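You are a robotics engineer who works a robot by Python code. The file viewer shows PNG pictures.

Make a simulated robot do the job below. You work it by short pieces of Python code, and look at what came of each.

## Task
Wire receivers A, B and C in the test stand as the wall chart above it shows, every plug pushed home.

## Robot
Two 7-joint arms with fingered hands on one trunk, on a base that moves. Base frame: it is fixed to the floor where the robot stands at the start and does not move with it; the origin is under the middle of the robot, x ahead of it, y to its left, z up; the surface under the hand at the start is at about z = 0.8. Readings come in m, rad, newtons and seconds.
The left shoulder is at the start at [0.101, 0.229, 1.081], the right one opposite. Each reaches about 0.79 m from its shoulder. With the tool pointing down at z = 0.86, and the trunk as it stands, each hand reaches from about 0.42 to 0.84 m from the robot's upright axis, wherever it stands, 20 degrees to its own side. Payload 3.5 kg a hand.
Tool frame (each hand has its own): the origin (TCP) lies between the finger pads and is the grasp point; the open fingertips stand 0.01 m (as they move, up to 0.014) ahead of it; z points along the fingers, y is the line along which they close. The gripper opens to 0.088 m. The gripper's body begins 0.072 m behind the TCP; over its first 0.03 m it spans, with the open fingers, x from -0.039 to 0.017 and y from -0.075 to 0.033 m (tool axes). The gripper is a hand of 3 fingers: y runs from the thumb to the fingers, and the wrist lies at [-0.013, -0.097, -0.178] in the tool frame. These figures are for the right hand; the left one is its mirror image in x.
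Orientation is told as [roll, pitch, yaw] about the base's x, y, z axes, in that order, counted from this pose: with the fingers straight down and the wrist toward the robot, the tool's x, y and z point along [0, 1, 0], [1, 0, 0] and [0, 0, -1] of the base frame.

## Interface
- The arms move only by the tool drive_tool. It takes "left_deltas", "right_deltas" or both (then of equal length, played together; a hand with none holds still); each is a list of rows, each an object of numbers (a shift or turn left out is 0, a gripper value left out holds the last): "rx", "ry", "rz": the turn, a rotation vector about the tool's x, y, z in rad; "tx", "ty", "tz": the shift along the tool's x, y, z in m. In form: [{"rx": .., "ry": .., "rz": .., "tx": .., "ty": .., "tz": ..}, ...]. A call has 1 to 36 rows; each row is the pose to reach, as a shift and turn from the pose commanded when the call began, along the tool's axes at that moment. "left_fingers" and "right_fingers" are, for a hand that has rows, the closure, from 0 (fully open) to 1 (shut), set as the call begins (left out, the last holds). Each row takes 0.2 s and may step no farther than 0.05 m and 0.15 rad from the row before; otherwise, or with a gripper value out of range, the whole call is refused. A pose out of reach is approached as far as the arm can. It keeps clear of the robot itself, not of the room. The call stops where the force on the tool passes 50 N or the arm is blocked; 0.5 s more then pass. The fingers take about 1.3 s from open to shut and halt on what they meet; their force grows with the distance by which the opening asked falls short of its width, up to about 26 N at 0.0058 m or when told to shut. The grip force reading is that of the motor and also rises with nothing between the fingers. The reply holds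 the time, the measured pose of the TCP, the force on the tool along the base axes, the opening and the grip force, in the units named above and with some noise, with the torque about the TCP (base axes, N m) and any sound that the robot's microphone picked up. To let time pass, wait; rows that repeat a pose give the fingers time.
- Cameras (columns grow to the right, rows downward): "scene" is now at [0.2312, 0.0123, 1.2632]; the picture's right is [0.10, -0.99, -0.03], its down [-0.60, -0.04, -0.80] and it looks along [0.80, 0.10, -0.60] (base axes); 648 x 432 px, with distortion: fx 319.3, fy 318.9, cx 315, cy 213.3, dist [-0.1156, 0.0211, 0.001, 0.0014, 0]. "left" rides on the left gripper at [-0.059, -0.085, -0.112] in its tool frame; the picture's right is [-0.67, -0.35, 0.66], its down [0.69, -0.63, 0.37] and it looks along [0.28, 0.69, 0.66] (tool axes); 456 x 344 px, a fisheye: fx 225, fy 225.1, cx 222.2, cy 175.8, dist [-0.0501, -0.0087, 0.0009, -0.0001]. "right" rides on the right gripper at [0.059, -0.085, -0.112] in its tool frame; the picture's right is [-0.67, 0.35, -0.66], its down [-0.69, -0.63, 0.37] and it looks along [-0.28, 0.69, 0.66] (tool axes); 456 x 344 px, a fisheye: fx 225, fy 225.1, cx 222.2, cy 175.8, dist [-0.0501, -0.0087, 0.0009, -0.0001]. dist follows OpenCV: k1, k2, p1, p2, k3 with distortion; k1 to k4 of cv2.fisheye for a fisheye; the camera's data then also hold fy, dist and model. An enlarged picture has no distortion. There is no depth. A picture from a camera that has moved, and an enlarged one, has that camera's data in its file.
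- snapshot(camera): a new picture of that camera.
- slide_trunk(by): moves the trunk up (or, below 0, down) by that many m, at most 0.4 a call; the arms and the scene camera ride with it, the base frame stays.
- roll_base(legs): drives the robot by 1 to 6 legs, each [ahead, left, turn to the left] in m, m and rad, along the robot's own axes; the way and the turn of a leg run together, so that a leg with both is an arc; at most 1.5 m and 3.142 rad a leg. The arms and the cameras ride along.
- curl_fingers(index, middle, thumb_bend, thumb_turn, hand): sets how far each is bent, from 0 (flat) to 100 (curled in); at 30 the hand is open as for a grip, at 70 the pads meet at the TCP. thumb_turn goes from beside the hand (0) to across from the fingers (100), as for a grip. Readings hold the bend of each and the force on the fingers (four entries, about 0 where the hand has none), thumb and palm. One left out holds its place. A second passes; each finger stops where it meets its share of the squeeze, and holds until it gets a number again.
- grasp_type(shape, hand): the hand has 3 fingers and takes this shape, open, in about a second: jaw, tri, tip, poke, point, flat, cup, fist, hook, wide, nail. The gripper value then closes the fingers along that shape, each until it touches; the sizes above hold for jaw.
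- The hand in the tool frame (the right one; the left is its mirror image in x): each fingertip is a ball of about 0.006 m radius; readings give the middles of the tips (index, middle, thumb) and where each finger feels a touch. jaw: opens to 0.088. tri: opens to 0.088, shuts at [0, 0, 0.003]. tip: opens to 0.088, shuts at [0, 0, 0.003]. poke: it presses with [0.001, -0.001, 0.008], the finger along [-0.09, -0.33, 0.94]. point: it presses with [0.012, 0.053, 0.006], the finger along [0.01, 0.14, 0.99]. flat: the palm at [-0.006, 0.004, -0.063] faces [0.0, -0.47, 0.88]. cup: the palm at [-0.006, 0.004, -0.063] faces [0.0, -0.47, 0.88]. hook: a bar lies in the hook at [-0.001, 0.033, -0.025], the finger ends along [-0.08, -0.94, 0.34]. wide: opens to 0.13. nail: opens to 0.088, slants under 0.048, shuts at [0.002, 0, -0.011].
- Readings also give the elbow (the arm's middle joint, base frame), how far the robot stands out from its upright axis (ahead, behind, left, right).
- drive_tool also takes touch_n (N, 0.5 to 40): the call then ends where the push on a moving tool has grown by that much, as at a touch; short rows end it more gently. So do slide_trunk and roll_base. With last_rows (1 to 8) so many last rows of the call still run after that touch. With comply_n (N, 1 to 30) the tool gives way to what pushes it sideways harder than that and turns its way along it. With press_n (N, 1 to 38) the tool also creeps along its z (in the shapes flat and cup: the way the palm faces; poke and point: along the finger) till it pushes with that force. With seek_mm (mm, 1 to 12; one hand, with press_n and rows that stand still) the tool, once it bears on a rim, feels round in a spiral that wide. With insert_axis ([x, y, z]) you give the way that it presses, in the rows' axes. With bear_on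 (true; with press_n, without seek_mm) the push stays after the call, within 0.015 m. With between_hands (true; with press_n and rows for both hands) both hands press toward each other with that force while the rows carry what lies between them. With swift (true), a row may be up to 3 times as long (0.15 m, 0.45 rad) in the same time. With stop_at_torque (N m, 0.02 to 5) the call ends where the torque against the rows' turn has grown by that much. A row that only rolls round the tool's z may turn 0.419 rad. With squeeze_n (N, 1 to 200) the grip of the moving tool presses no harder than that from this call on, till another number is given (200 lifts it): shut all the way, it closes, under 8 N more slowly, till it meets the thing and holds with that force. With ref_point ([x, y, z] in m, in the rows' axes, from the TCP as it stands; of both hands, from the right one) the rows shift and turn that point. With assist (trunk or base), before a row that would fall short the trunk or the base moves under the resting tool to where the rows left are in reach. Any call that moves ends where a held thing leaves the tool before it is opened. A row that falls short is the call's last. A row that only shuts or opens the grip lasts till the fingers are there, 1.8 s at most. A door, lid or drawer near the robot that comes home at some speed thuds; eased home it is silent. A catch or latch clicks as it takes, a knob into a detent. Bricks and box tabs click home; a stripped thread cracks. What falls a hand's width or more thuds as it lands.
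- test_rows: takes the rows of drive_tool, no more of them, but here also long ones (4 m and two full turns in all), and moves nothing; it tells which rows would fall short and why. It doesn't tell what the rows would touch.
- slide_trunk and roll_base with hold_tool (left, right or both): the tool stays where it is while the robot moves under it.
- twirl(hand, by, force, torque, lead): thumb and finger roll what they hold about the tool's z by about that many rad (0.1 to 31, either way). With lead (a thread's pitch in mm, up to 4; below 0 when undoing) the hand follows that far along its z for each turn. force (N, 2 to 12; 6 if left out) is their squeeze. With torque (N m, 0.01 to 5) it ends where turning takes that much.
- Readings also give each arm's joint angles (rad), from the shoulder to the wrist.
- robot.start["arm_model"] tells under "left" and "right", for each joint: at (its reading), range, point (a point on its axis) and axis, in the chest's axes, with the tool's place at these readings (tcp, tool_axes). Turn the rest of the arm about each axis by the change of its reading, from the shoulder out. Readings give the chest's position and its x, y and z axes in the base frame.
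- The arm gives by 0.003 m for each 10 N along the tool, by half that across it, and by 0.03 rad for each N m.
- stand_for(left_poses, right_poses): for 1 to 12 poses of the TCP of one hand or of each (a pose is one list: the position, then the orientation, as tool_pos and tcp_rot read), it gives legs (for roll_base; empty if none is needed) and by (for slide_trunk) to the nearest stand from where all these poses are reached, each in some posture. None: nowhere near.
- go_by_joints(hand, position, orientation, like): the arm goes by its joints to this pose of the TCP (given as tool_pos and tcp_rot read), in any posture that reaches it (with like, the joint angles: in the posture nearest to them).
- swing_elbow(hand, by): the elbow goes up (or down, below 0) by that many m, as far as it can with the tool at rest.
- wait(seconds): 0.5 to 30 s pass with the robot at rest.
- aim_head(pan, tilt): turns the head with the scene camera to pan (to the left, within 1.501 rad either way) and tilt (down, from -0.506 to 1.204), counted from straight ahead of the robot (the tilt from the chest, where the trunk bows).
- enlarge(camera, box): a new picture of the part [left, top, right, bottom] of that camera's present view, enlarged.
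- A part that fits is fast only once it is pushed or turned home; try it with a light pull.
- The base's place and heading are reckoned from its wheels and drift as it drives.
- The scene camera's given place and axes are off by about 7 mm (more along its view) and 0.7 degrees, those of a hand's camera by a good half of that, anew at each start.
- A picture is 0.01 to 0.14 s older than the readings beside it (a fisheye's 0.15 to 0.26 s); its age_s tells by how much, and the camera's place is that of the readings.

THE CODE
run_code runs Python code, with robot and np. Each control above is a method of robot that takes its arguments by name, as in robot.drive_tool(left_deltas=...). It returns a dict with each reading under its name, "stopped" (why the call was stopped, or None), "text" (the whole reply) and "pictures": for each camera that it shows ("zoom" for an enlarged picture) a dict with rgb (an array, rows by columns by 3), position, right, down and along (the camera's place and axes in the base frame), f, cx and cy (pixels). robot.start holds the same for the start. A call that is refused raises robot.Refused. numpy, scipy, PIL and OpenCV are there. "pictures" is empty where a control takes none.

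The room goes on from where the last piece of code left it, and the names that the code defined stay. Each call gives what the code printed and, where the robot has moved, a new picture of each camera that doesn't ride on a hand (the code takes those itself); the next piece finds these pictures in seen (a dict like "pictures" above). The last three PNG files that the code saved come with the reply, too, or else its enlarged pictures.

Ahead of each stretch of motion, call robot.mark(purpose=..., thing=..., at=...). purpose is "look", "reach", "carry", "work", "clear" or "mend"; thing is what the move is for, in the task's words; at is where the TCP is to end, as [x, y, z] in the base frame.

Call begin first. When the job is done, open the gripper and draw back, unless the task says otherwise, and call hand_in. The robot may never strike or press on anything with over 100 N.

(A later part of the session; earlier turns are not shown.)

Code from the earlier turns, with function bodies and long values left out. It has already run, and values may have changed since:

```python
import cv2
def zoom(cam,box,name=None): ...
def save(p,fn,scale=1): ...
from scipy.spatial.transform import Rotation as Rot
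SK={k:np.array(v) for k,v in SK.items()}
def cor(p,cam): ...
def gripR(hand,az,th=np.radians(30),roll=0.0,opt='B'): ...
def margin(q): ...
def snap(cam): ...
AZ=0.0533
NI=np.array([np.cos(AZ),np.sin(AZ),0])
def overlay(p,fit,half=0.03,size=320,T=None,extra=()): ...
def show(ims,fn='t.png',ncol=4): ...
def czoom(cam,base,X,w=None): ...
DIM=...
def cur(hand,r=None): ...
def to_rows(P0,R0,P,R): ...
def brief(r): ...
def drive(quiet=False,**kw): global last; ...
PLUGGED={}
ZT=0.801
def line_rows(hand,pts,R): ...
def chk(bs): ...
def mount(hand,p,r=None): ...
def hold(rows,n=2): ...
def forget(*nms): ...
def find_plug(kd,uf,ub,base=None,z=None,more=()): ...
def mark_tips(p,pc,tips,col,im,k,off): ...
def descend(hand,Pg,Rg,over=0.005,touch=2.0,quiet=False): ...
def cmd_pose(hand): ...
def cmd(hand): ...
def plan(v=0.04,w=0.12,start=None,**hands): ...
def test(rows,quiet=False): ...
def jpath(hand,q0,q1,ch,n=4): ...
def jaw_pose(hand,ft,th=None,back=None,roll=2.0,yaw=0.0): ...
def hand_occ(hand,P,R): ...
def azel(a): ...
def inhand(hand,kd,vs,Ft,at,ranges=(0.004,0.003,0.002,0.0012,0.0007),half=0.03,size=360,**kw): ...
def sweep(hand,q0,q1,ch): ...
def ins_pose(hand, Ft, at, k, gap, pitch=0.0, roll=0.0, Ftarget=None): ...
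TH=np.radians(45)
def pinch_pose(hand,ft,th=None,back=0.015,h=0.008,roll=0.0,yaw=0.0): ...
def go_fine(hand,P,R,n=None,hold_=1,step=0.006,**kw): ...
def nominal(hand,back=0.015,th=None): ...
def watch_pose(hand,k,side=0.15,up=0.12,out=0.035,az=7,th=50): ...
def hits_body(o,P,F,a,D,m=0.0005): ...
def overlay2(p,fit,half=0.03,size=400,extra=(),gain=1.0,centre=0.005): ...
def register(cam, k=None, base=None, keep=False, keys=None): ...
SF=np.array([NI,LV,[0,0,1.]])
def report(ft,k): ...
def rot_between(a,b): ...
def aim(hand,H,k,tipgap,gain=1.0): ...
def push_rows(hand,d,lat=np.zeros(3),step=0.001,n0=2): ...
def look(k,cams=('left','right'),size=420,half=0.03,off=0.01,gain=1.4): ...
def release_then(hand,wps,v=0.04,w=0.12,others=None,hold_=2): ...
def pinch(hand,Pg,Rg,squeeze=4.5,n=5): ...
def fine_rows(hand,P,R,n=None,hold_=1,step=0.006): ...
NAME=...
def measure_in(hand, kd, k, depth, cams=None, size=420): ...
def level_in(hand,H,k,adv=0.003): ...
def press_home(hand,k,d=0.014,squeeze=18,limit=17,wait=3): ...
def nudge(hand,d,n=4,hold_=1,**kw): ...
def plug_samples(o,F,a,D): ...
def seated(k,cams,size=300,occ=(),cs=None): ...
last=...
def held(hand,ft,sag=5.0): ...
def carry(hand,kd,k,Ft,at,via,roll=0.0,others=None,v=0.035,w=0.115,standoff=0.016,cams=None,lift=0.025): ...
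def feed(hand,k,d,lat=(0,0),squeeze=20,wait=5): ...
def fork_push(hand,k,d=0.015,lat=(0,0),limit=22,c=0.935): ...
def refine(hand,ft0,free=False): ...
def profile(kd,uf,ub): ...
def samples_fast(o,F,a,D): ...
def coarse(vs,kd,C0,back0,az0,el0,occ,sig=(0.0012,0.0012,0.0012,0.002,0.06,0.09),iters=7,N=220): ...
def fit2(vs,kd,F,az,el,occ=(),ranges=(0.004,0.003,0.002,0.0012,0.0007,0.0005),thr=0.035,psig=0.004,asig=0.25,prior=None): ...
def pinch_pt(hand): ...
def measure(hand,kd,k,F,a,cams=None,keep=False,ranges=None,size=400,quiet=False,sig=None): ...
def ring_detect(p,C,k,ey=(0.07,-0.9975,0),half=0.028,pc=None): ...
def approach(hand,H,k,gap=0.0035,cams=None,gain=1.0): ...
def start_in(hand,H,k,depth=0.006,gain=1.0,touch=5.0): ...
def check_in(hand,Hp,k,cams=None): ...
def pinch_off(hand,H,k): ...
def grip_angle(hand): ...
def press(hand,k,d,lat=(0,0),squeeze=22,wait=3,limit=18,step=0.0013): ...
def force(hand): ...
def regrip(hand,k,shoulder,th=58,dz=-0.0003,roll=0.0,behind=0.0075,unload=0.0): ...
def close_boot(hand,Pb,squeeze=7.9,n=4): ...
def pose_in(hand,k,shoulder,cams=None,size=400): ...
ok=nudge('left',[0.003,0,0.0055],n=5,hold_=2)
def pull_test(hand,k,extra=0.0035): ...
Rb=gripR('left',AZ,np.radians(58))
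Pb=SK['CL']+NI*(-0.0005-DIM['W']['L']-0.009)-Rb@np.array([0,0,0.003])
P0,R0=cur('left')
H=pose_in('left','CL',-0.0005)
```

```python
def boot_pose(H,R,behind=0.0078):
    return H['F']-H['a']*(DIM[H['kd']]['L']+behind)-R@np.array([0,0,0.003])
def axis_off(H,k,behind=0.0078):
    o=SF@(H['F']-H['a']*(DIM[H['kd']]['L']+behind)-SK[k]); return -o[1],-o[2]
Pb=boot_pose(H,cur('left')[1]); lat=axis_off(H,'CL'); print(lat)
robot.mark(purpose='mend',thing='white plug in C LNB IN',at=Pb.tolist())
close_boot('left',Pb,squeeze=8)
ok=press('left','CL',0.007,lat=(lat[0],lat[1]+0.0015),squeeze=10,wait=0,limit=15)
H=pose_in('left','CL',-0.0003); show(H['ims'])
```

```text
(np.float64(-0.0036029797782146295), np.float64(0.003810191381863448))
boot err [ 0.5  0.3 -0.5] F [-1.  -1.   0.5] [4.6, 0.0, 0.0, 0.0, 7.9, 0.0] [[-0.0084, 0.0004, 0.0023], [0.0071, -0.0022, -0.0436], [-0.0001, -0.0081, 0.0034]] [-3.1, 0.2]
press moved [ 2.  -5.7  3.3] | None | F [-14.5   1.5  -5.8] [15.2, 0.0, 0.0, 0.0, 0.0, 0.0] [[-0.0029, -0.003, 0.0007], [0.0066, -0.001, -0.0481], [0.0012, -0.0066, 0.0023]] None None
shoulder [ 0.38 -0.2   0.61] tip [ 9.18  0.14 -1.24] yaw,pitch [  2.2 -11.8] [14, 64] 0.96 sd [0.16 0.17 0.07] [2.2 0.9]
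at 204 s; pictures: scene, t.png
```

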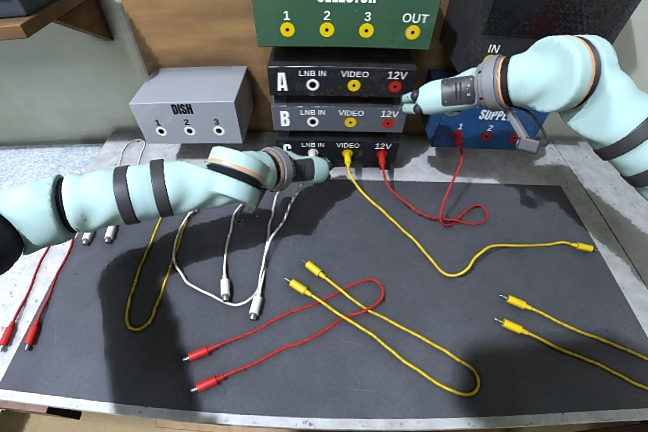

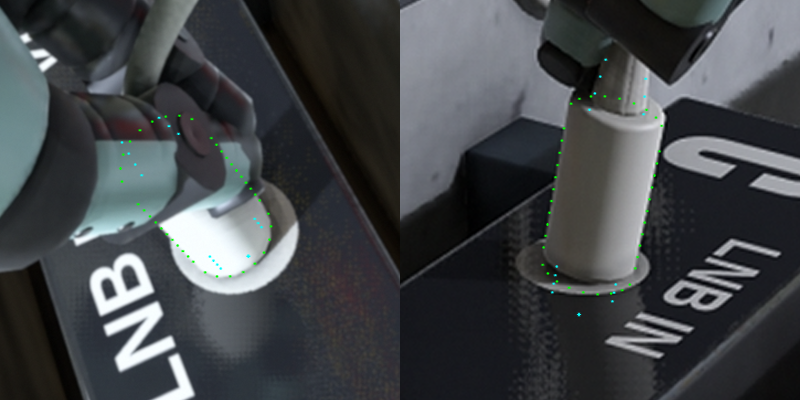

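```python
Pc,Rc=cmd('left'); Pb=SK['CL']+NI*(-0.0005-DIM['W']['L']-0.010)-Rc@np.array([0,0,0.003])
robot.mark(purpose='mend',thing='white plug in C LNB IN',at=Pb.tolist())
r=drive(quiet=True,left_deltas=to_rows(Pc,Rc,[Pc+(Pb-Pc)*f for f in (0.35,0.7,1,1,1)],[Rc]*5),left_fingers=0.70)
H=pose_in('left','CL',-0.0005); show(H['ims'])
```

```text
shoulder [-1.09  0.1   0.2 ] tip [ 7.83 -0.02 -0.92] yaw,pitch [-0.8 -7.2] [6, 68] 0.96 sd [0.09 0.31 0.16] [0.9 0.4]
at 205 s; pictures: scene, t.png
```

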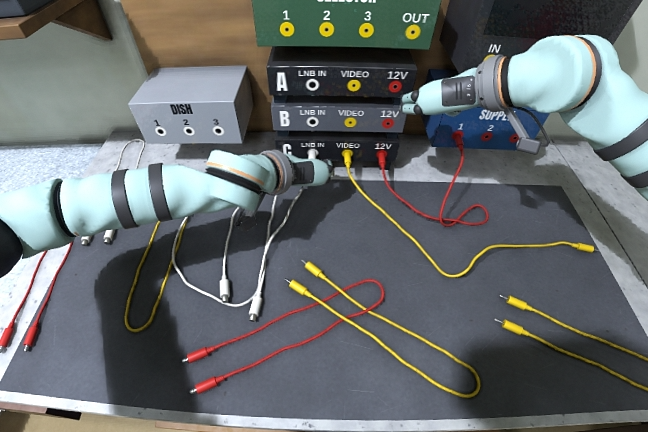

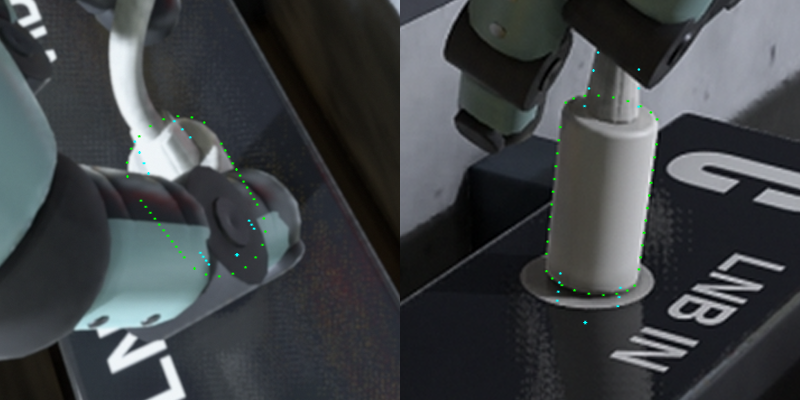

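```python
P0,R0=cur('left'); Pb=boot_pose(H,R0,behind=-0.0065); lat=axis_off(H,'CL',behind=-0.0065); print(lat)
robot.mark(purpose='mend',thing='white plug in C LNB IN',at=Pb.tolist())
go_fine('left',Pb,R0,hold_=0,quiet=True)
close_boot('left',Pb,squeeze=9,n=4)
e=SF@(Pb-cur('left')[0])
ok=press('left','CL',0.004,lat=(lat[0]+e[1],lat[1]+e[2]),squeeze=10,wait=0,limit=10)
H=pose_in('left','CL',-0.0003); show(H['ims'])
```

```text
(np.float64(-0.0003462095312825377), np.float64(-0.0025597146082803057))
boot err [-0.  -1.4 -0. ] F [-0.2 -0.5 -0.2] [8.9, 0.0, 0.1, 0.0, 7.5, 0.0] [[-0.0008, 0.0092, 0.0028], [0.0074, -0.0038, -0.0437], [-0.0003, -0.0122, 0.0015]] [-0.1, 1.0]
press moved [ 2.3  1.4 -2.5] | None | F [-6.1 -1.4  0.8] [11.3, 0.0, 0.0, 0.0, 9.5, 0.1] [[-0.0002, 0.0088, 0.0036], [0.0064, -0.0021, -0.0495], [-0.0003, -0.0122, 0.0015]] [-1.1, 1.0] None
shoulder [-0.68  0.12 -0.22] tip [ 8.3  -0.49 -0.25] yaw,pitch [-3.9 -0.2] [18, 34] 0.94 sd [0.09 0.22 0.12] [0.7 0.4]
at 209 s; pictures: scene, t.png
```

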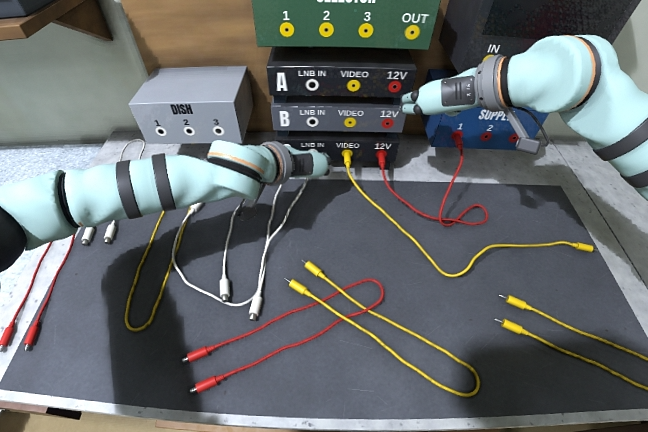

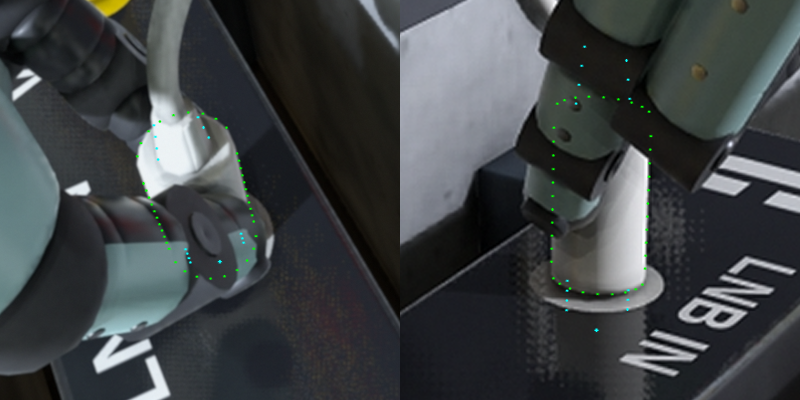

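```python
ok=press('left','CL',0.003,lat=(-0.0014,0),squeeze=14,wait=0,limit=10)
H=pose_in('left','CL',-0.0003); show(H['ims'])
```

```text
press moved [ 1.9 -2.  -0.2] | None | F [-10.6  -0.6   1.2] [15.5, 0.0, 0.0, 0.0, 15.0, 0.0] [[-0.0006, 0.0097, 0.0027], [0.0064, -0.0021, -0.0495], [-0.0006, -0.011, 0.0019]] [-0.6, 1.2] None
shoulder [ 1.96 -0.45  0.25] tip [10.96 -0.66  0.39] yaw,pitch [-1.3  0.9] [9, 31] 0.95 sd [0.11 0.33 0.19] [0.9 0.5]
at 210 s; pictures: scene, t.png
```

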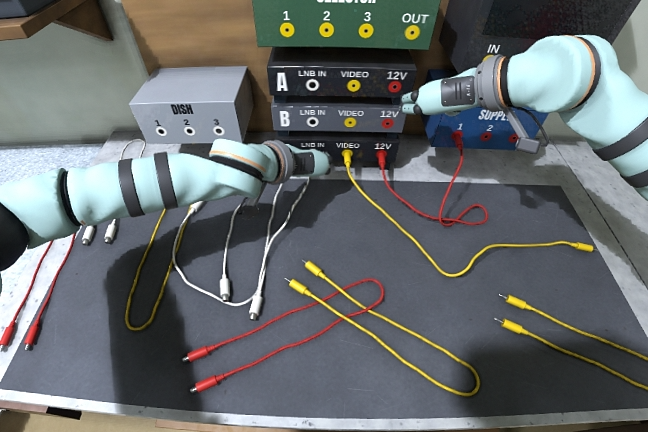

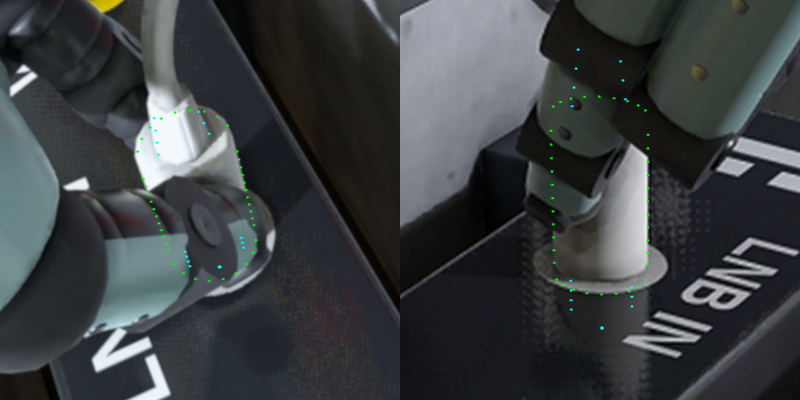

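```python
def release_then(hand,wps,v=0.04,w=0.12,others=None,hold_=2):
    Pc,Rc=cmd(hand); P0,R0=cur(hand); pre=(Pc-P0)@NI; Pr=Pc-NI*(pre+0.002*np.sign(pre))*(abs(pre)>0.0015)
    first=[(Pr-Rc[:,2]*0.012+[0,0,0.012],Rc)]
    rows=plan(v=v,w=w,start={hand:(Pr,Rc)},**{hand:first+wps},**(others or {}))
    z=dict(tx=0.0); r0=to_rows(Pc,Rc,[(Pc+Pr)/2,Pr,Pr],[Rc]*3)
    rows={k:(r0 if k.startswith(hand) else [z]*3)+v_ for k,v_ in rows.items()}
    return hold(rows,hold_)
Rb=gripR('right',AZ,np.radians(56)); Pb=SK['CV']-NI*0.0205-Rb@np.array([0,0,0.003])
Pw,Rw=watch_pose('left','CV',side=0.16)
rows=release_then('left',[(Pw,Rw)],others=dict(right=[(Pb+[-0.025,-0.02,0.07],Rb),(Pb+[-0.006,0,0.018],Rb)]),hold_=1)
if test(rows):
    robot.mark(purpose='reach',thing='yellow plug in C VIDEO',at=Pb.tolist())
    r=drive(**rows,left_fingers=0.70,right_fingers=0.74)
    ims=seated('CL',['left'],350)
    H=pose_in('right','CV',-0.0015); show(ims+H['ims'])
```

```text
{'left_deltas': 10, 'right_deltas': 10} every row is in reach
t=213.1 stopped=None
 L P[0.8098, 0.3465, 0.9701] rot[0.87, -0.005, -1.636] F[-0.4, -0.3, 0.9] w=0.0282 g=0.1 q[1.9, 1.22, -1.6, 1.74, 1.96, -0.39, -1.05] el[0.47, 0.64, 1.15]
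 R P[0.8235, 0.1869, 0.8707] rot[-0.977, 0.004, 1.629] F[0.7, -0.3, -1.0] w=0.0232 g=0.1 q[1.16, 0.74, -0.8, 1.72, -2.6, 0.84, 2.16] el[0.53, -0.15, 0.93]
 left joints allow a turn about the tool's z of: [4.538, -0.175] | right joints allow a turn about the tool's z of: [0.175, -3.316]
CL shoulder [-0.22  0.09  0.05] tip [ 8.77 -0.1  -0.13] yaw,pitch [-1.2 -1.1] [45] 0.96 sd [0.29 0.16 0.13] [1.2 0.9]
shoulder [-1.37 -0.05 -1.05] tip [12.33  0.23 -0.98] yaw,pitch [1.2 0.3] [53, 47] 0.82 sd [0.08 0.08 0.04] [0.2 0.1]
at 213 s; pictures: scene, t.png
```

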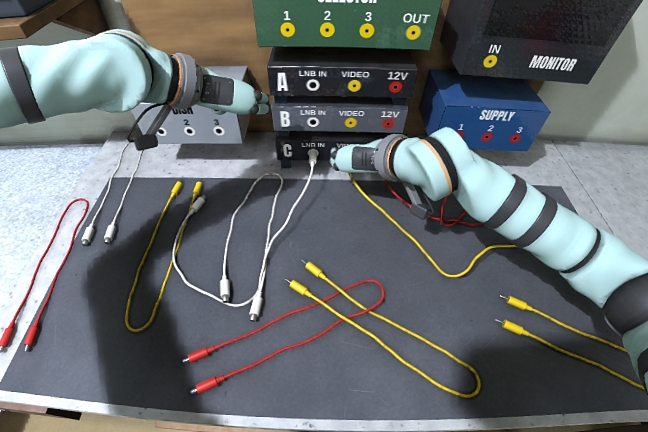

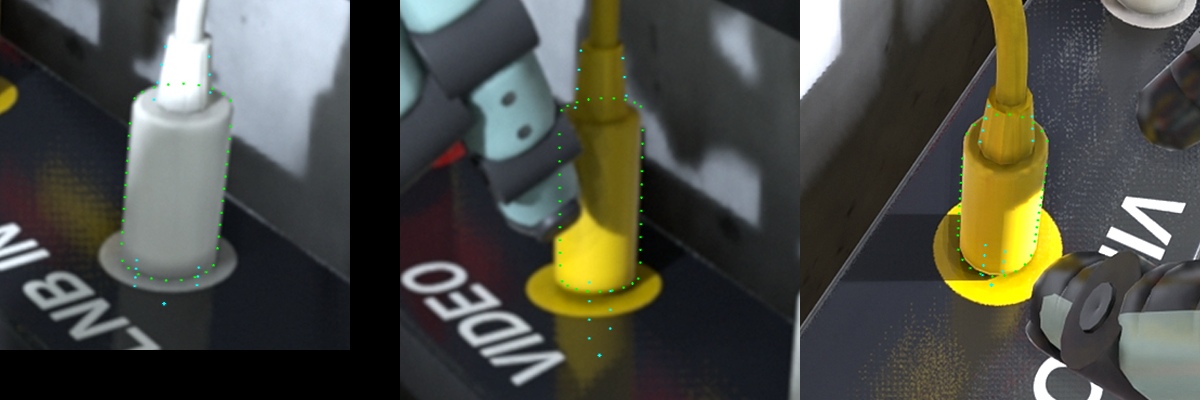

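```python
robot.mark(purpose='work',thing='press the plug home in C VIDEO',at=Pb.tolist())
Pb=Pb+[0,0,-0.0005]
go_fine('right',Pb,Rb,hold_=0,quiet=True)
close_boot('right',Pb,squeeze=14,n=5)
e=SF@(Pb-cur('right')[0])
ok=press('right','CV',0.007,lat=(e[1]*0.5,0.001),squeeze=20,wait=1,limit=14)
H=pose_in('right','CV',-0.0005); show(H['ims'])
```

```text
boot err [ 1.7 -0.5  0.3] F [-0.6  1.6 -0. ] [15.0, 0.0, 0.0, 0.0, 12.4, 0.0] [[0.0002, 0.0092, 0.0038], [-0.0079, -0.0031, -0.0448], [0.0002, -0.0093, 0.0021]] [0.9, -0.3]
press moved [1.7 0.4 1.3] | None | F [-9.6  2.1  0.3] [23.5, 0.1, 0.1, 0.0, 20.7, 0.0] [[0.0013, 0.0082, 0.0034], [-0.0063, -0.002, -0.0485], [0.0008, -0.0101, 0.002]] [0.5, -0.2] None
shoulder [-0.6  -0.7   0.55] tip [13.09 -0.08  0.49] yaw,pitch [ 2.6 -0.2] [31, 14] 0.93 sd [0.12 0.24 0.13] [0.7 0.3]
at 218 s; pictures: scene, t.png
```

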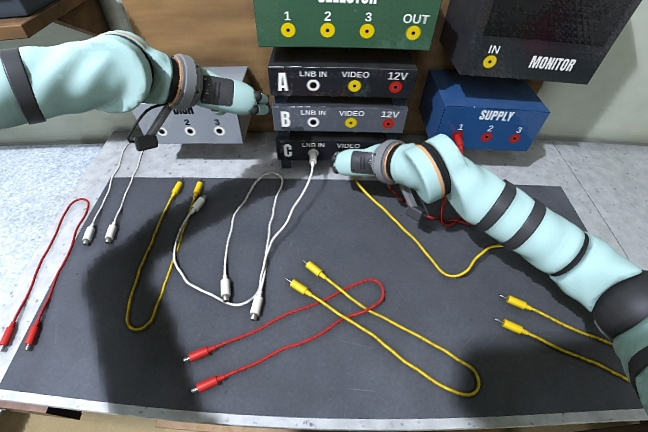

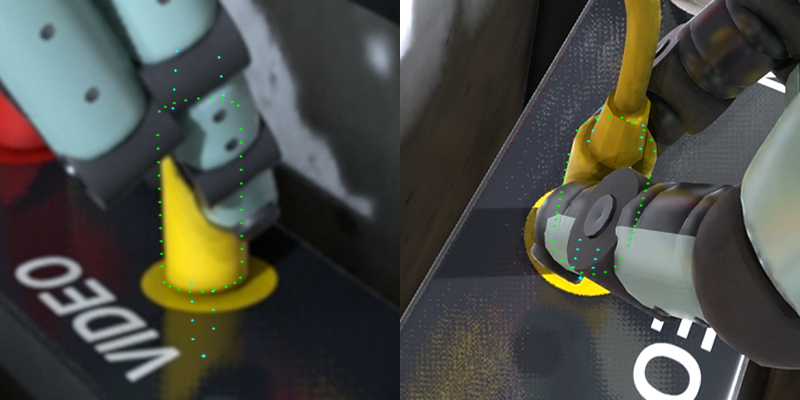

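```python
print(DIM, TH, ZT, PLUGGED)
print({k:np.round(v,4).tolist() for k,v in SK.items()})
b=snap('scene'); save(cv2.resize(b['rgb'],None,fx=2,fy=2,interpolation=cv2.INTER_CUBIC),'s.png')
```

```text
{'Y': {'r': 0.006, 'L': 0.0255, 'rp': 0.0016, 'Lp': 0.0137, 'rb': (0.0038, 0.0028), 'Lb': 0.0102}, 'R': {'r': 0.0059, 'L': 0.0254, 'rp': 0.00275, 'Lp': 0.0095, 'rb': (0.0038, 0.0028), 'Lb': 0.0102}, 'W': {'r': 0.007, 'L': 0.0254, 'rp': 0.0046, 'Lp': 0.009, 'rb': (0.004, 0.0028), 'Lb': 0.0102}} 0.7853981633974483 0.8003102418935325 {'CR': 'R3b', 'P1': 'R3a', 'CV': 'Y3a', 'CL': 'W2b'}
{'S1': [0.8478, 0.2896, 1.0756], 'S2': [0.8508, 0.2347, 1.0756], 'S3': [0.8537, 0.1799, 1.0756], 'SO': [0.8573, 0.115, 1.0756], 'MI': [0.8645, -0.01, 1.0402], 'D1': [0.8341, 0.5339, 0.9007], 'D2': [0.837, 0.4791, 0.9007], 'D3': [0.84, 0.4243, 0.9007], 'P1': [0.8642, -0.0051, 0.9001], 'P2': [0.8672, -0.06, 0.9001], 'P3': [0.8702, -0.1151, 0.9], 'AL': [0.8497, 0.2547, 0.9904], 'AV': [0.8533, 0.1898, 0.9903], 'AR': [0.8568, 0.1249, 0.9903], 'BL': [0.8498, 0.2547, 0.9203], 'BV': [0.8534, 0.1898, 0.9203], 'BR': [0.8569, 0.1249, 0.9203], 'CL': [0.8497, 0.2547, 0.8503], 'CV': [0.8533, 0.1897, 0.8503], 'CR': [0.8567, 0.1249, 0.8503]}
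at 218 s; pictures: s.png
```

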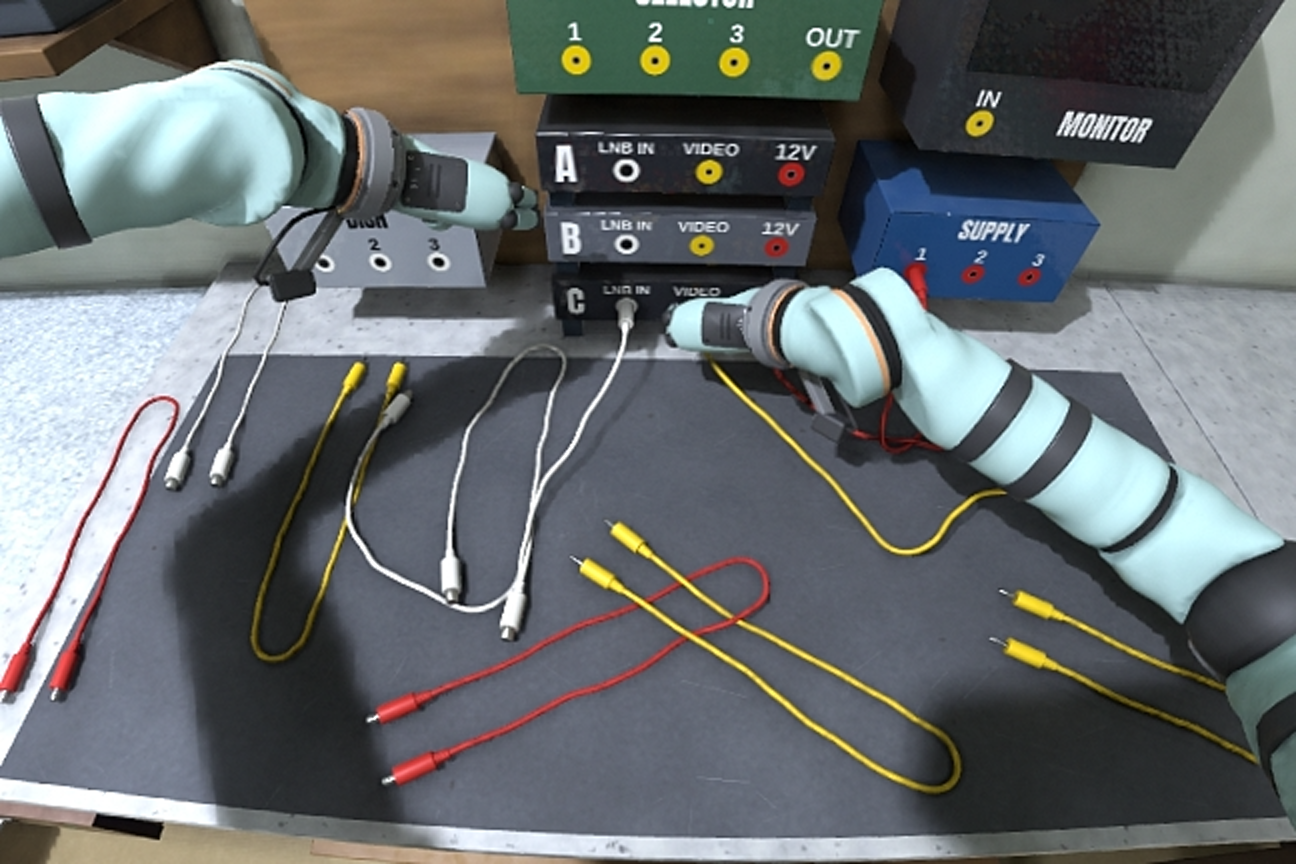

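```python
p1=zoom('scene',[280,250,400,335]); p2=zoom('scene',[160,160,320,330])
save(p1,'a.png'); save(p2,'b.png'); print(p1['rgb'].shape,p2['rgb'].shape); brief(last)
```

```text
(436, 648, 3) (436, 648, 3)
t=218.0 stopped=None
 L P[0.8088, 0.3479, 0.9695] rot[0.87, -0.005, -1.636] F[0.0, -0.4, 0.0] w=0.0282 g=0.1 q[1.89, 1.22, -1.6, 1.73, 1.96, -0.39, -1.05] el[0.47, 0.64, 1.15]
 R P[0.8338, 0.1886, 0.853] rot[-0.972, -0.006, 1.624] F[-9.9, 1.5, 0.4] w=0.0048 g=20.3 q[1.14, 0.71, -0.8, 1.64, -2.57, 0.79, 2.13] el[0.53, -0.15, 0.93]
 left_mean force: [0.37, 0.48, -0.35] | right_mean force: [-9.72, 1.56, 0.33] | right_touch: [[0.0014, 0.006, 0.0042], -, [0.0007, -0.0064, 0.0019]] | right joints allow a turn about the tool's z of: [0.349, -3.491]
at 218 s; pictures: a.png, b.png
```

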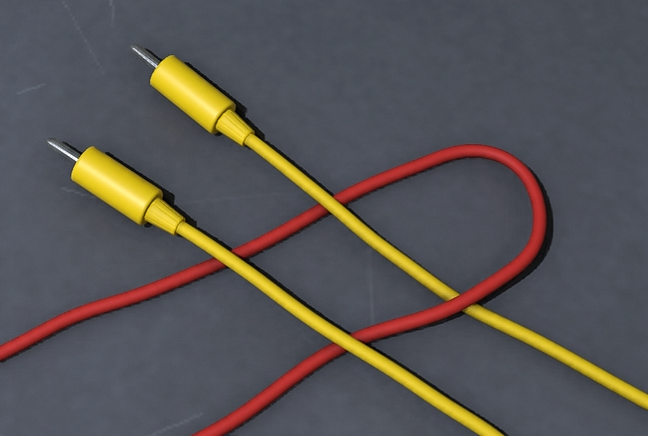

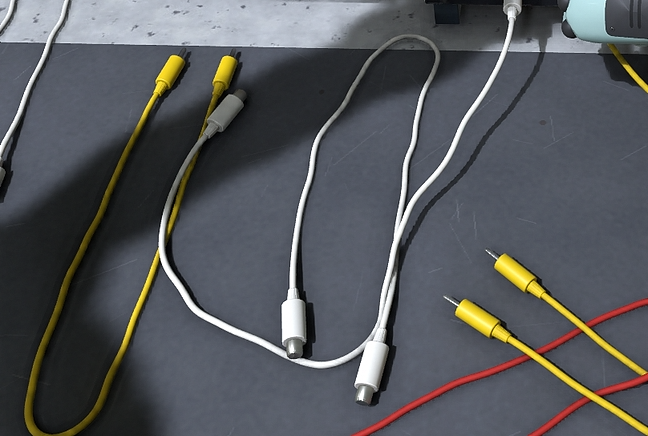

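```python
b=snap('scene')
ft=find_plug('R',(188,359),(205,351),b)
ftb=find_plug('R',(196,389),(215,380),b)
Pg,Rg=pinch_pose('right',ft,th=np.radians(42),back=0.0165)
P0,R0=cur('right')
wps=[(np.array([0.775,0.19,0.90]),gripR('right',np.radians(15),np.radians(50))),
     (np.array([0.62,0.27,0.895]),gripR('right',np.radians(80),np.radians(44))),
     (Pg+[0.004,-0.005,0.05],Rg),(Pg+[0,0,0.022],Rg)]
rows=release_then('right',wps)
print(Pg,test(rows))
show([ft['im'],ftb['im']])
```

```text
R F [0.4773 0.3902 0.8062] az 120.0 [57] 0.82
R F [0.4413 0.3687 0.8062] az 120.8 [57] 0.96
{'right_deltas': 26} every row is in reach
[0.4866 0.374  0.8099] True
at 218 s; pictures: scene, t.png
```

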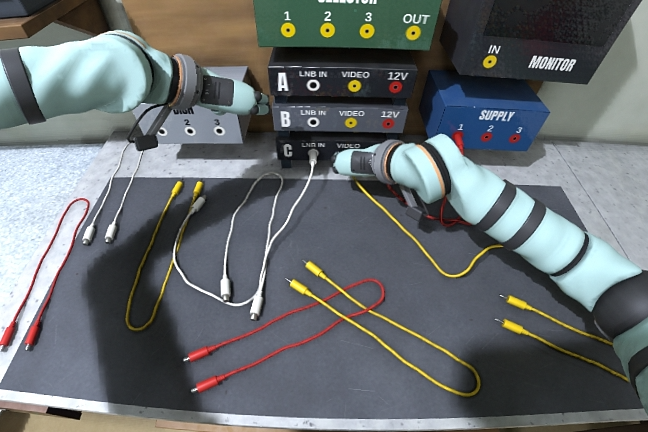

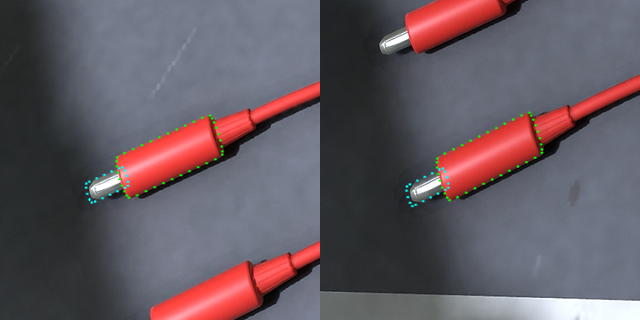

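```python
robot.mark(purpose='reach',thing='red plug for receiver B 12V',at=(Pg+[0,0,0.022]).tolist())
r=drive(**rows,right_fingers=0.72)
ft2,ims=refine('right',ft)
ims+=seated('CV',['left','scene'])
show(ims)
```

```text
t=223.3 stopped=None
 L P[0.8081, 0.3477, 0.9709] rot[0.87, -0.005, -1.636] F[0.4, 0.0, -0.4] w=0.0282 g=0.0 q[1.9, 1.22, -1.6, 1.74, 1.95, -0.39, -1.05] el[0.47, 0.64, 1.15]
 R P[0.4853, 0.3749, 0.8329] rot[-0.735, -0.003, -2.622] F[-0.2, -1.0, 0.2] w=0.0262 g=0.1 q[1.6, 0.2, -1.26, 1.33, -1.44, 1.76, 0.1] el[0.57, 0.04, 0.99]
 left_mean force: [0.36, -0.06, -0.18] | right_mean force: [0.45, -0.43, -0.37] | right joints allow a turn about the tool's z of: [1.92, -2.793]
hand cam: dF [-1.3  0.4  1.2] daz 1.1 [57] 0.98
CV shoulder [-0.64 -0.56  0.64] tip [13.05 -0.8   0.32] yaw,pitch [-1.  -1.3] [48, 44] 0.78 sd [0.11 0.09 0.08] [0.3 0.2]
at 223 s; pictures: scene, t.png
```

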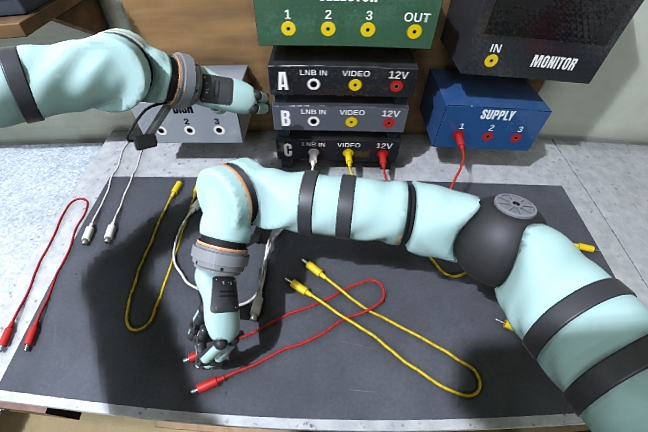

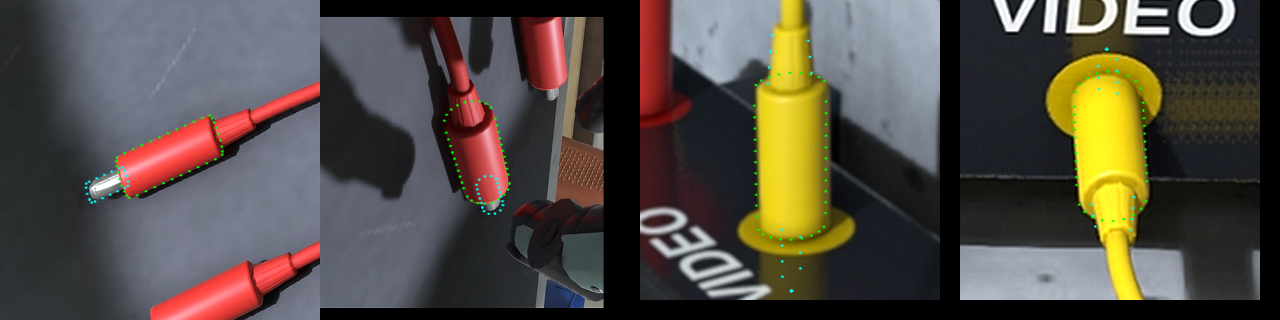

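```python
Pg,Rg=pinch_pose('right',ft2,th=np.radians(42),back=0.0165)
r=pinch('right',Pg,Rg,n=6)
Ft,at=held('right',ft2)
v=snap('right'); p=czoom('right',v,ft2['F']-0.012*ft2['a'],45); show([overlay(p,ft2,half=0.04,size=400)])
```

```text
down [0.4865 0.3734 0.8099] touch [0.1, 0.0, 0.1, 0.0, 0.0, 0.0] None
shut [0.4859 0.3749 0.8111] [-1.3, 0.4, 4.3] [[0.0002, 0.0088, 0.0038], [-0.0063, -0.0033, -0.0453], [-0.0002, -0.011, 0.0028]] [8.7, 0.0, 0.1, 0.0, 5.0, 0.0] [[0.0018, 0.0076, 0.0075], None, [0.0006, -0.0062, 0.0033]]
pinch 16.0 mm behind the shoulder, tilt 37
at 228 s; pictures: scene, t.png
```

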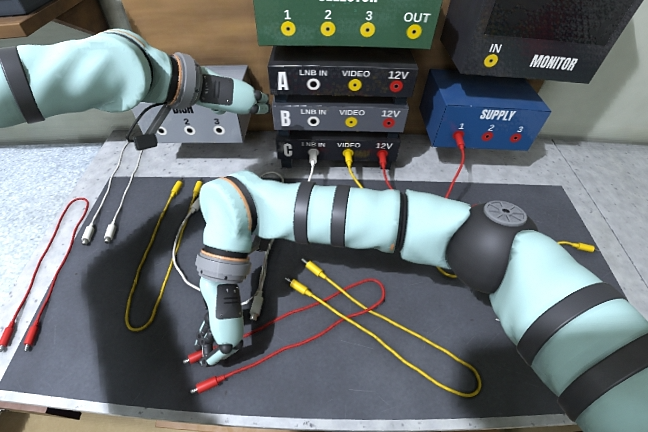

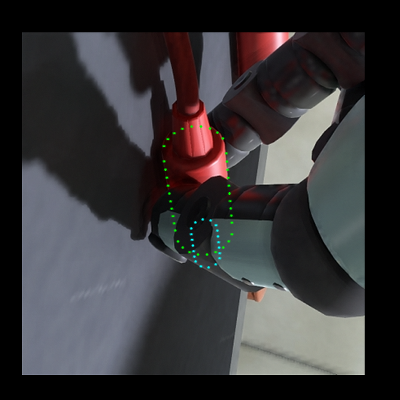

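```python
th=np.radians(40)
via=[(np.array([0.56,0.32,0.885]),gripR('right',np.radians(85),th)),(np.array([0.70,0.19,0.915]),gripR('right',np.radians(30),th))]
Pw,Rw=watch_pose('left','BR'); print(Pw)
H=carry('right','R','BR',Ft,at,via,others={'left':[(Pw,Rw)]})
if H: show(H['ims'])
```

```text
[0.814  0.2728 1.0403]
t=233.0 stopped=None
 L P[0.8133, 0.2727, 1.0409] rot[0.87, -0.003, -1.636] F[0.4, 0.1, -0.2] w=0.0282 g=0.2 q[2.12, 1.06, -1.64, 1.65, 1.93, -0.5, -0.78] el[0.49, 0.59, 1.19]
 R P[0.8123, 0.1242, 0.9222] rot[-0.647, 0.004, 1.628] F[0.7, 0.2, 0.4] w=0.0043 g=3.6 q[1.39, 1.0, -0.88, 1.68, -2.0, 1.03, 2.0] el[0.53, -0.2, 1.03]
 left_mean force: [0.32, -0.34, 0.02] | right_mean force: [0.36, -0.12, -0.28] | right_touch: [[0.0013, 0.0049, 0.0049], -, [0.0017, -0.0071, 0.0037]] | left joints allow a turn about the tool's z of: [3.84, 0.0] | right joints allow a turn about the tool's z of: [0.698, -2.269]
[[0.0002, 0.0088, 0.0038], [-0.007, -0.0023, -0.046], [0.0001, -0.0105, 0.002]] [4.1, 0.0, 0.0, 0.1, 3.6, 0.0]
left[BR BV AR AV BL AL MI] d=[-1.7 -0.2  1.1] res=0.6 right[BR AR] d=[-0.9  0.4 -0.5] res=0.2
shoulder [-25.98  -0.19  -0.86] tip [-16.72  -0.41   1.23] yaw,pitch [-1.4 12.7] [43, 26] 0.97 sd [0.07 0.13 0.09] [0.4 0.2]
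at 235 s; pictures: scene, t.png
```

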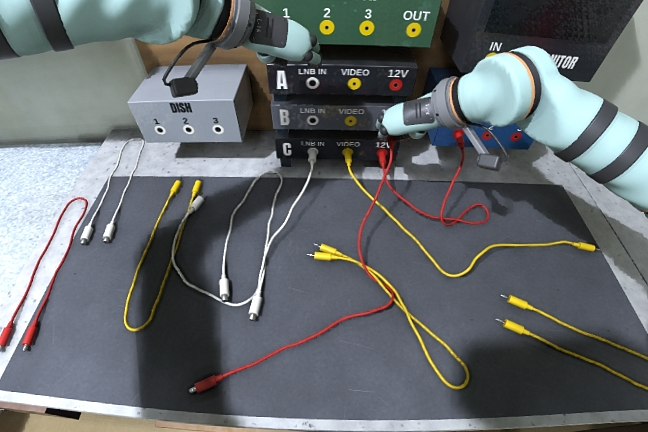

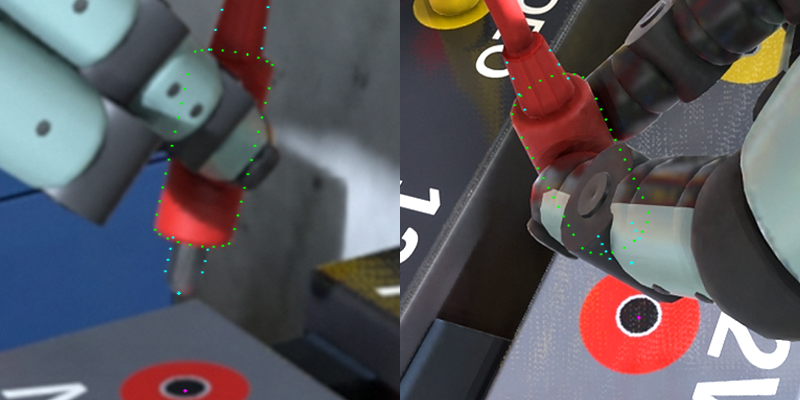

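```python
H=approach('right',H,'BR',gain=0.8)
p1=zoom('scene',[290,215,470,345]); save(p1,'a.png')
show(H['ims'])
```

```text
approach err [-13.3   0.1  -3.9] stopped in row 1 (right hand): the held thing left the tool; the commanded pose is now the measured one [ 1.39  1.   -0.88  1.68 -2.    1.03  2.  ] [0.0, 0.1, 0.0, 0.0, 0.0, 0.1]
left[BR BV AR AV BL AL MI] d=[-1.5  0.1  0.8] res=0.5 right[BR AR] d=[-0.6  0.8 -0.7] res=0.3
shoulder [-25.16   0.72  -4.21] tip [-15.66   0.85  -4.2 ] yaw,pitch [0.8 0.1] [8, 0] 1.0 sd [1.76 3.12 1.83] [12.5  7.1]
at 237 s; pictures: scene, a.png, t.png
```

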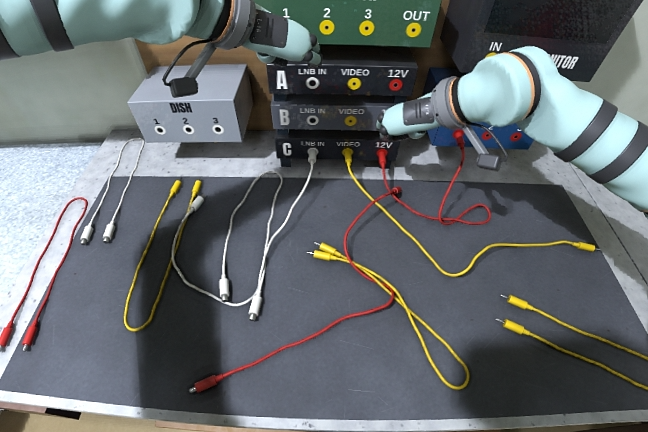

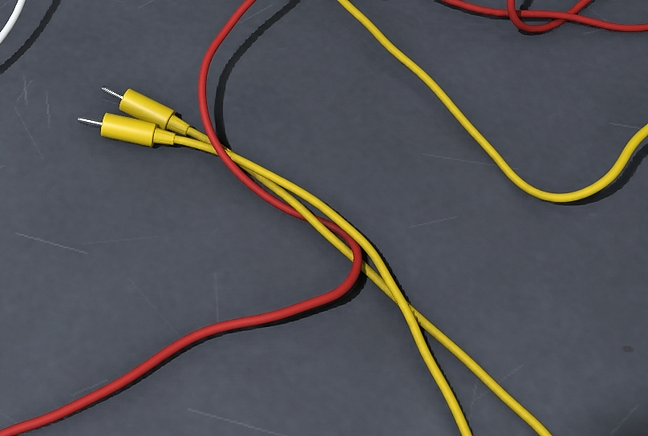

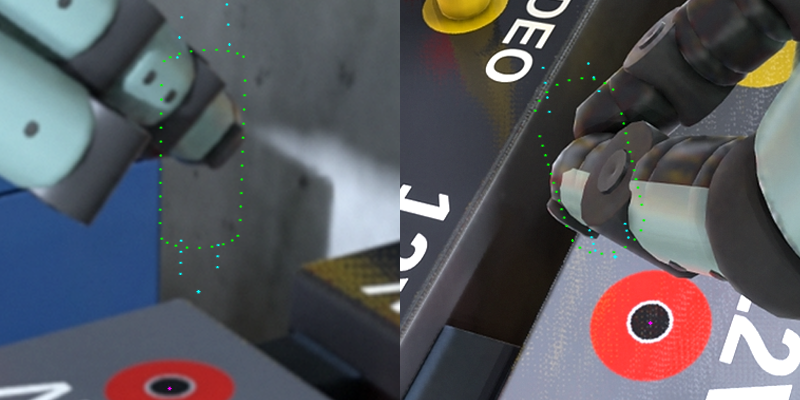

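```python
print(last['text'][-900:])
p1=zoom('scene',[360,160,432,214]); p2=zoom('scene',[345,255,425,325])
ims=[p1['rgb'],p2['rgb']]
v=snap('left'); X=cur('right')[0]; p3=czoom('left',v,X,50); v2=snap('right'); p4=czoom('right',v2,X,70)
show([p1['rgb'],p2['rgb'],np.clip(p3['rgb']*1.6,0,255).astype(np.uint8),np.clip(p4['rgb']*1.6,0,255).astype(np.uint8)],ncol=2)
print(last['right_fingertips'])
```

```text
.002, 1.628]
right_contact_force: [0.2, -0.3, -0.4]
right_torque: [0.03, 0.01, 0.0]
right_width: 0.0012
right_grip_force: 4.5
right_shape: tip
right_bend: [71.0, 99.0, 69.0, 100.0]
right_finger forces: [0.0, 0.1, 0.0, 0.0, 0.0, 0.1]
right_fingertips: [[0.0015, 0.0017, 0.0033], [-0.0072, -0.0038, -0.0469], [-0.0007, -0.0074, 0.0026]]
right_joint angles: [1.386, 1.0, -0.878, 1.676, -1.997, 1.028, 2.0]
right_elbow: [0.5348, -0.1951, 1.028]
right joints allow a turn about the tool's z of: [0.698, -2.094]
trunk travel left (down, up): [-0.143, 0.311]
robot x, y, heading: [0.1639, 0.2, 0.052]
stands out: [0.668, 0.259, 0.447, 0.485]
chest position: [0.2147, 0.2008, 1.0591]
chest axes: [[0.9651, 0.0503, -0.257], [-0.0519, 0.9987, 0.0003], [0.2567, 0.013, 0.9664]]
head pan, tilt: [0.04, 0.641]
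stopped in row 1 (right hand): the held thing left the tool; the commanded pose is now the measured one
[[0.0015, 0.0017, 0.0033], [-0.0072, -0.0038, -0.0469], [-0.0007, -0.0074, 0.0026]]
at 237 s; pictures: t.png
```

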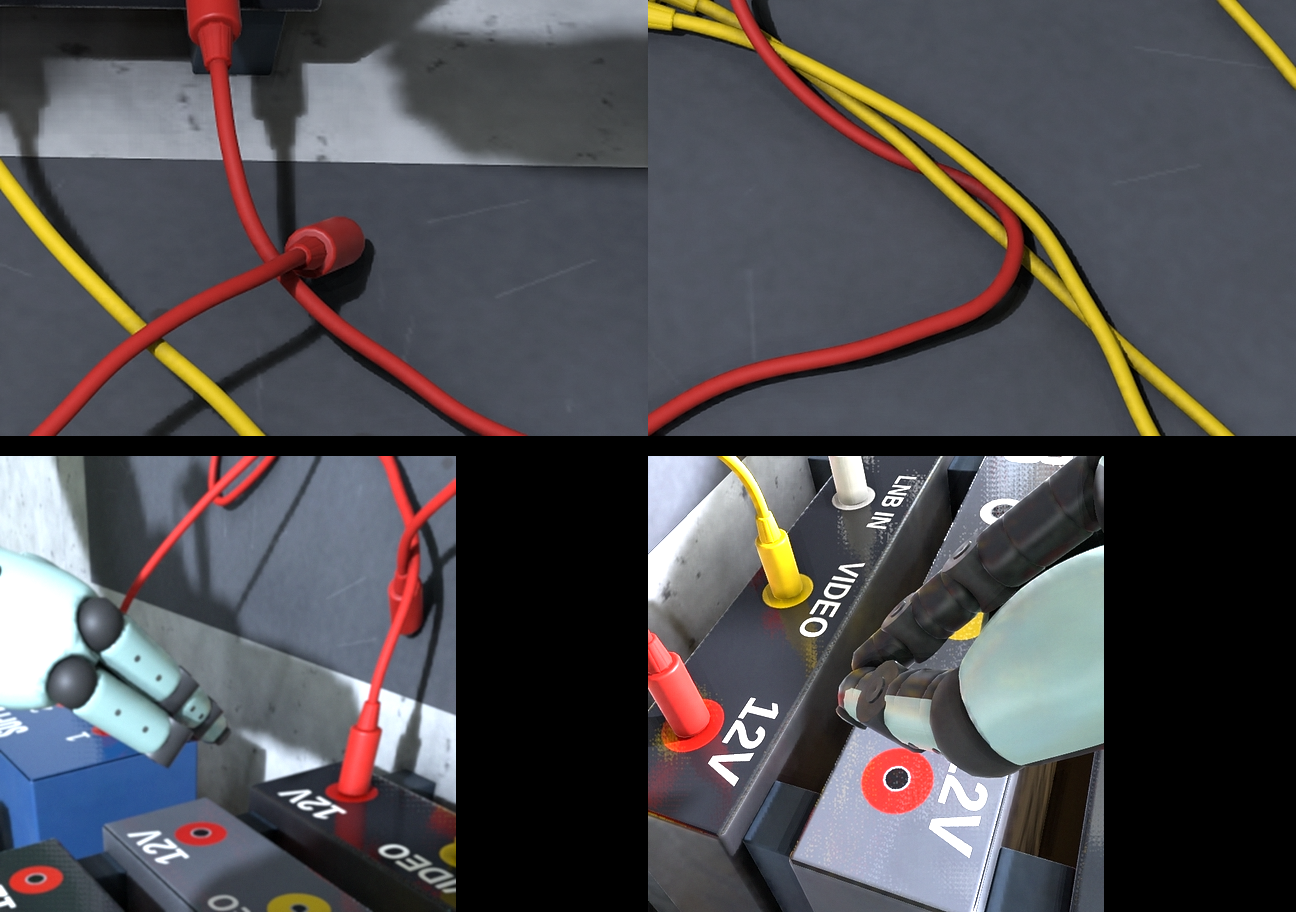

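```python
def rayp(p,uv):
    d=np.array(p['along'])+np.array(p['right'])*(uv[0]-p['cx'])/p['f']+np.array(p['down'])*(uv[1]-p['cy'])/p['f']
    return np.array(p['position']),d/np.linalg.norm(d)
def tri2(*rs):
    A=sum(np.eye(3)-np.outer(d,d) for o,d in rs); b=sum((np.eye(3)-np.outer(d,d))@o for o,d in rs); X=np.linalg.solve(A,b)
    return X,[float(np.linalg.norm(np.cross(X-o,d))) for o,d in rs]
p1c=cor(p1,'scene')
B,e=tri2(rayp(p1c,(312,252)),rayp(p3,(402,578-456))); print(B,e)
Fq,e=tri2(rayp(p1c,(340,238)),rayp(p3,(409,628-456))); print(Fq,e,np.linalg.norm(Fq-B))
cs=[register(c,'BR') for c in ('scene','left')]; print([c.info for c in cs])
a=(Fq-B)/np.linalg.norm(Fq-B); F=B+a*0.0254
vs=[c(F-a*0.012) for c in cs]
F,a=coarse(vs,'R',F-a*0.02,0.02,*azel(a),[],sig=(0.002,0.002,0.002,0.001,0.15,0.15))
H=fit2(vs,'R',F,*azel(a),ranges=(0.0015,0.001,0.0006)); print(H['F'],np.degrees([H['az'],H['el']]),H['n'],H['inl'],H['sd'])
show([overlay2(v,H,size=450,centre=0.012) for v in vs])
```

```text
[0.7865 0.1006 0.8224] [7.280703739738065e-05, 7.280703739743902e-05]
[0.8113 0.0879 0.8019] [0.00025460880158435415, 0.0002546088015842649] 0.03462353392929485
['scene[BV AR AV BL AL SO S3] d=[0.1 0.2 0.1] res=0.2', 'left[BR BV AR AV BL AL MI] d=[-1.5  0.1  0.8] res=0.5']
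[0.8059 0.09   0.8065] [-32.0704 -35.671 ] [57, 56] 0.8495575221238938 [0.0001 0.0001 0.0001 0.0051 0.0029]
at 237 s; pictures: t.png
```

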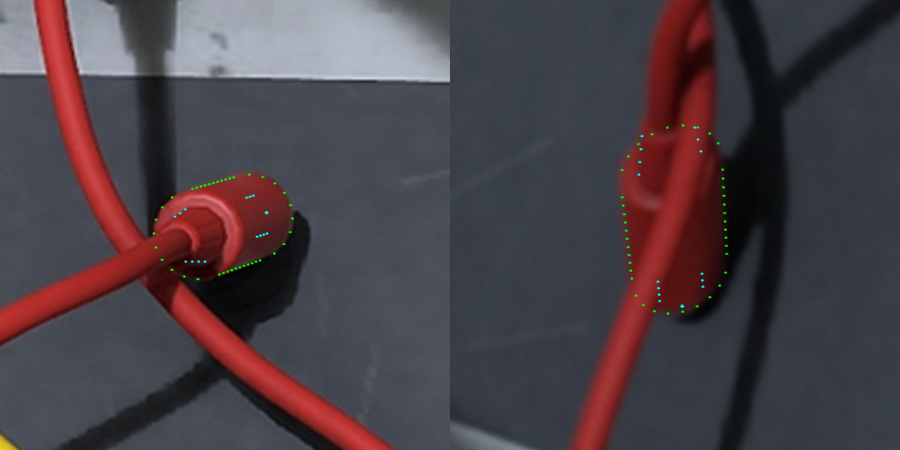

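```python
def gripR3(hand,a,th,roll=0.0):
    a=a/np.linalg.norm(a); l=np.cross([0,0,1.],a); l/=np.linalg.norm(l); u=np.cross(a,l)
    z=a*np.sin(th)-u*np.cos(th); y=l*(1 if hand=='right' else -1)
    return Rot.from_rotvec(a*roll).as_matrix()@np.c_[np.cross(y,z),y,z]
HR=H
Rg=gripR3('right',HR['a'],np.radians(45),np.radians(24)); C=HR['F']-HR['a']*0.0165; Pg=C-Rg@np.array([0,-0.0008,0.0028])
Pp=Pg-Rg[:,2]*0.024
rows=hold(plan(v=0.03,w=0.11,right=[(Pp+[-0.006,-0.004,0.035],Rg),(Pp,Rg)]),2)
print(Pg,Pp,Rg[:,2])
if test(rows):
    robot.mark(purpose='mend',thing='fallen red plug for receiver B 12V',at=Pp.tolist())
    r=drive(**rows,right_fingers=0.75)
    cs=[register(c,'BR') for c in ('scene','left')]; vs=[c(HR['F']-HR['a']*0.012) for c in cs]
    v=snap('right'); pr=czoom('right',v,HR['F']-HR['a']*0.012,45)
    H2=fit2([pr],'R',HR['F'],HR['az'],HR['el'],ranges=(0.003,0.002,0.001,0.0006),psig=0.001,asig=0.01); print((H2['F']-HR['F'])*1e3,H2['n'],H2['inl'])
    show([overlay2(v_,HR,size=400,centre=0.012) for v_ in vs+[pr]]+[overlay2(pr,H2,size=400,centre=0.012)])
```

```text
[0.7942 0.0973 0.819 ] [0.7865 0.0939 0.8415] [ 0.3203  0.1387 -0.9371]
{'right_deltas': 15} every row is in reach
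t=239.8 stopped=None
 L P[0.8134, 0.2726, 1.041] rot[0.87, -0.003, -1.636] F[-0.4, -0.2, -0.2] w=0.0282 g=0.2 q[2.12, 1.06, -1.64, 1.65, 1.93, -0.5, -0.79] el[0.49, 0.59, 1.19]
 R P[0.7858, 0.0912, 0.8411] rot[-0.121, -0.337, 0.757] F[0.8, -0.1, -0.7] w=0.0199 g=0.0 q[0.85, 0.78, -0.42, 1.86, -2.66, 1.17, 2.93] el[0.47, -0.19, 0.88]
 left_mean force: [-0.13, 0.14, 0.26] | right_mean force: [0.0, 0.04, -0.43] | right joints allow a turn about the tool's z of: [0.0, -5.236]
[ 0.7381 -1.2868  1.0232] [51] 0.9411764705882353
at 240 s; pictures: scene, t.png
```

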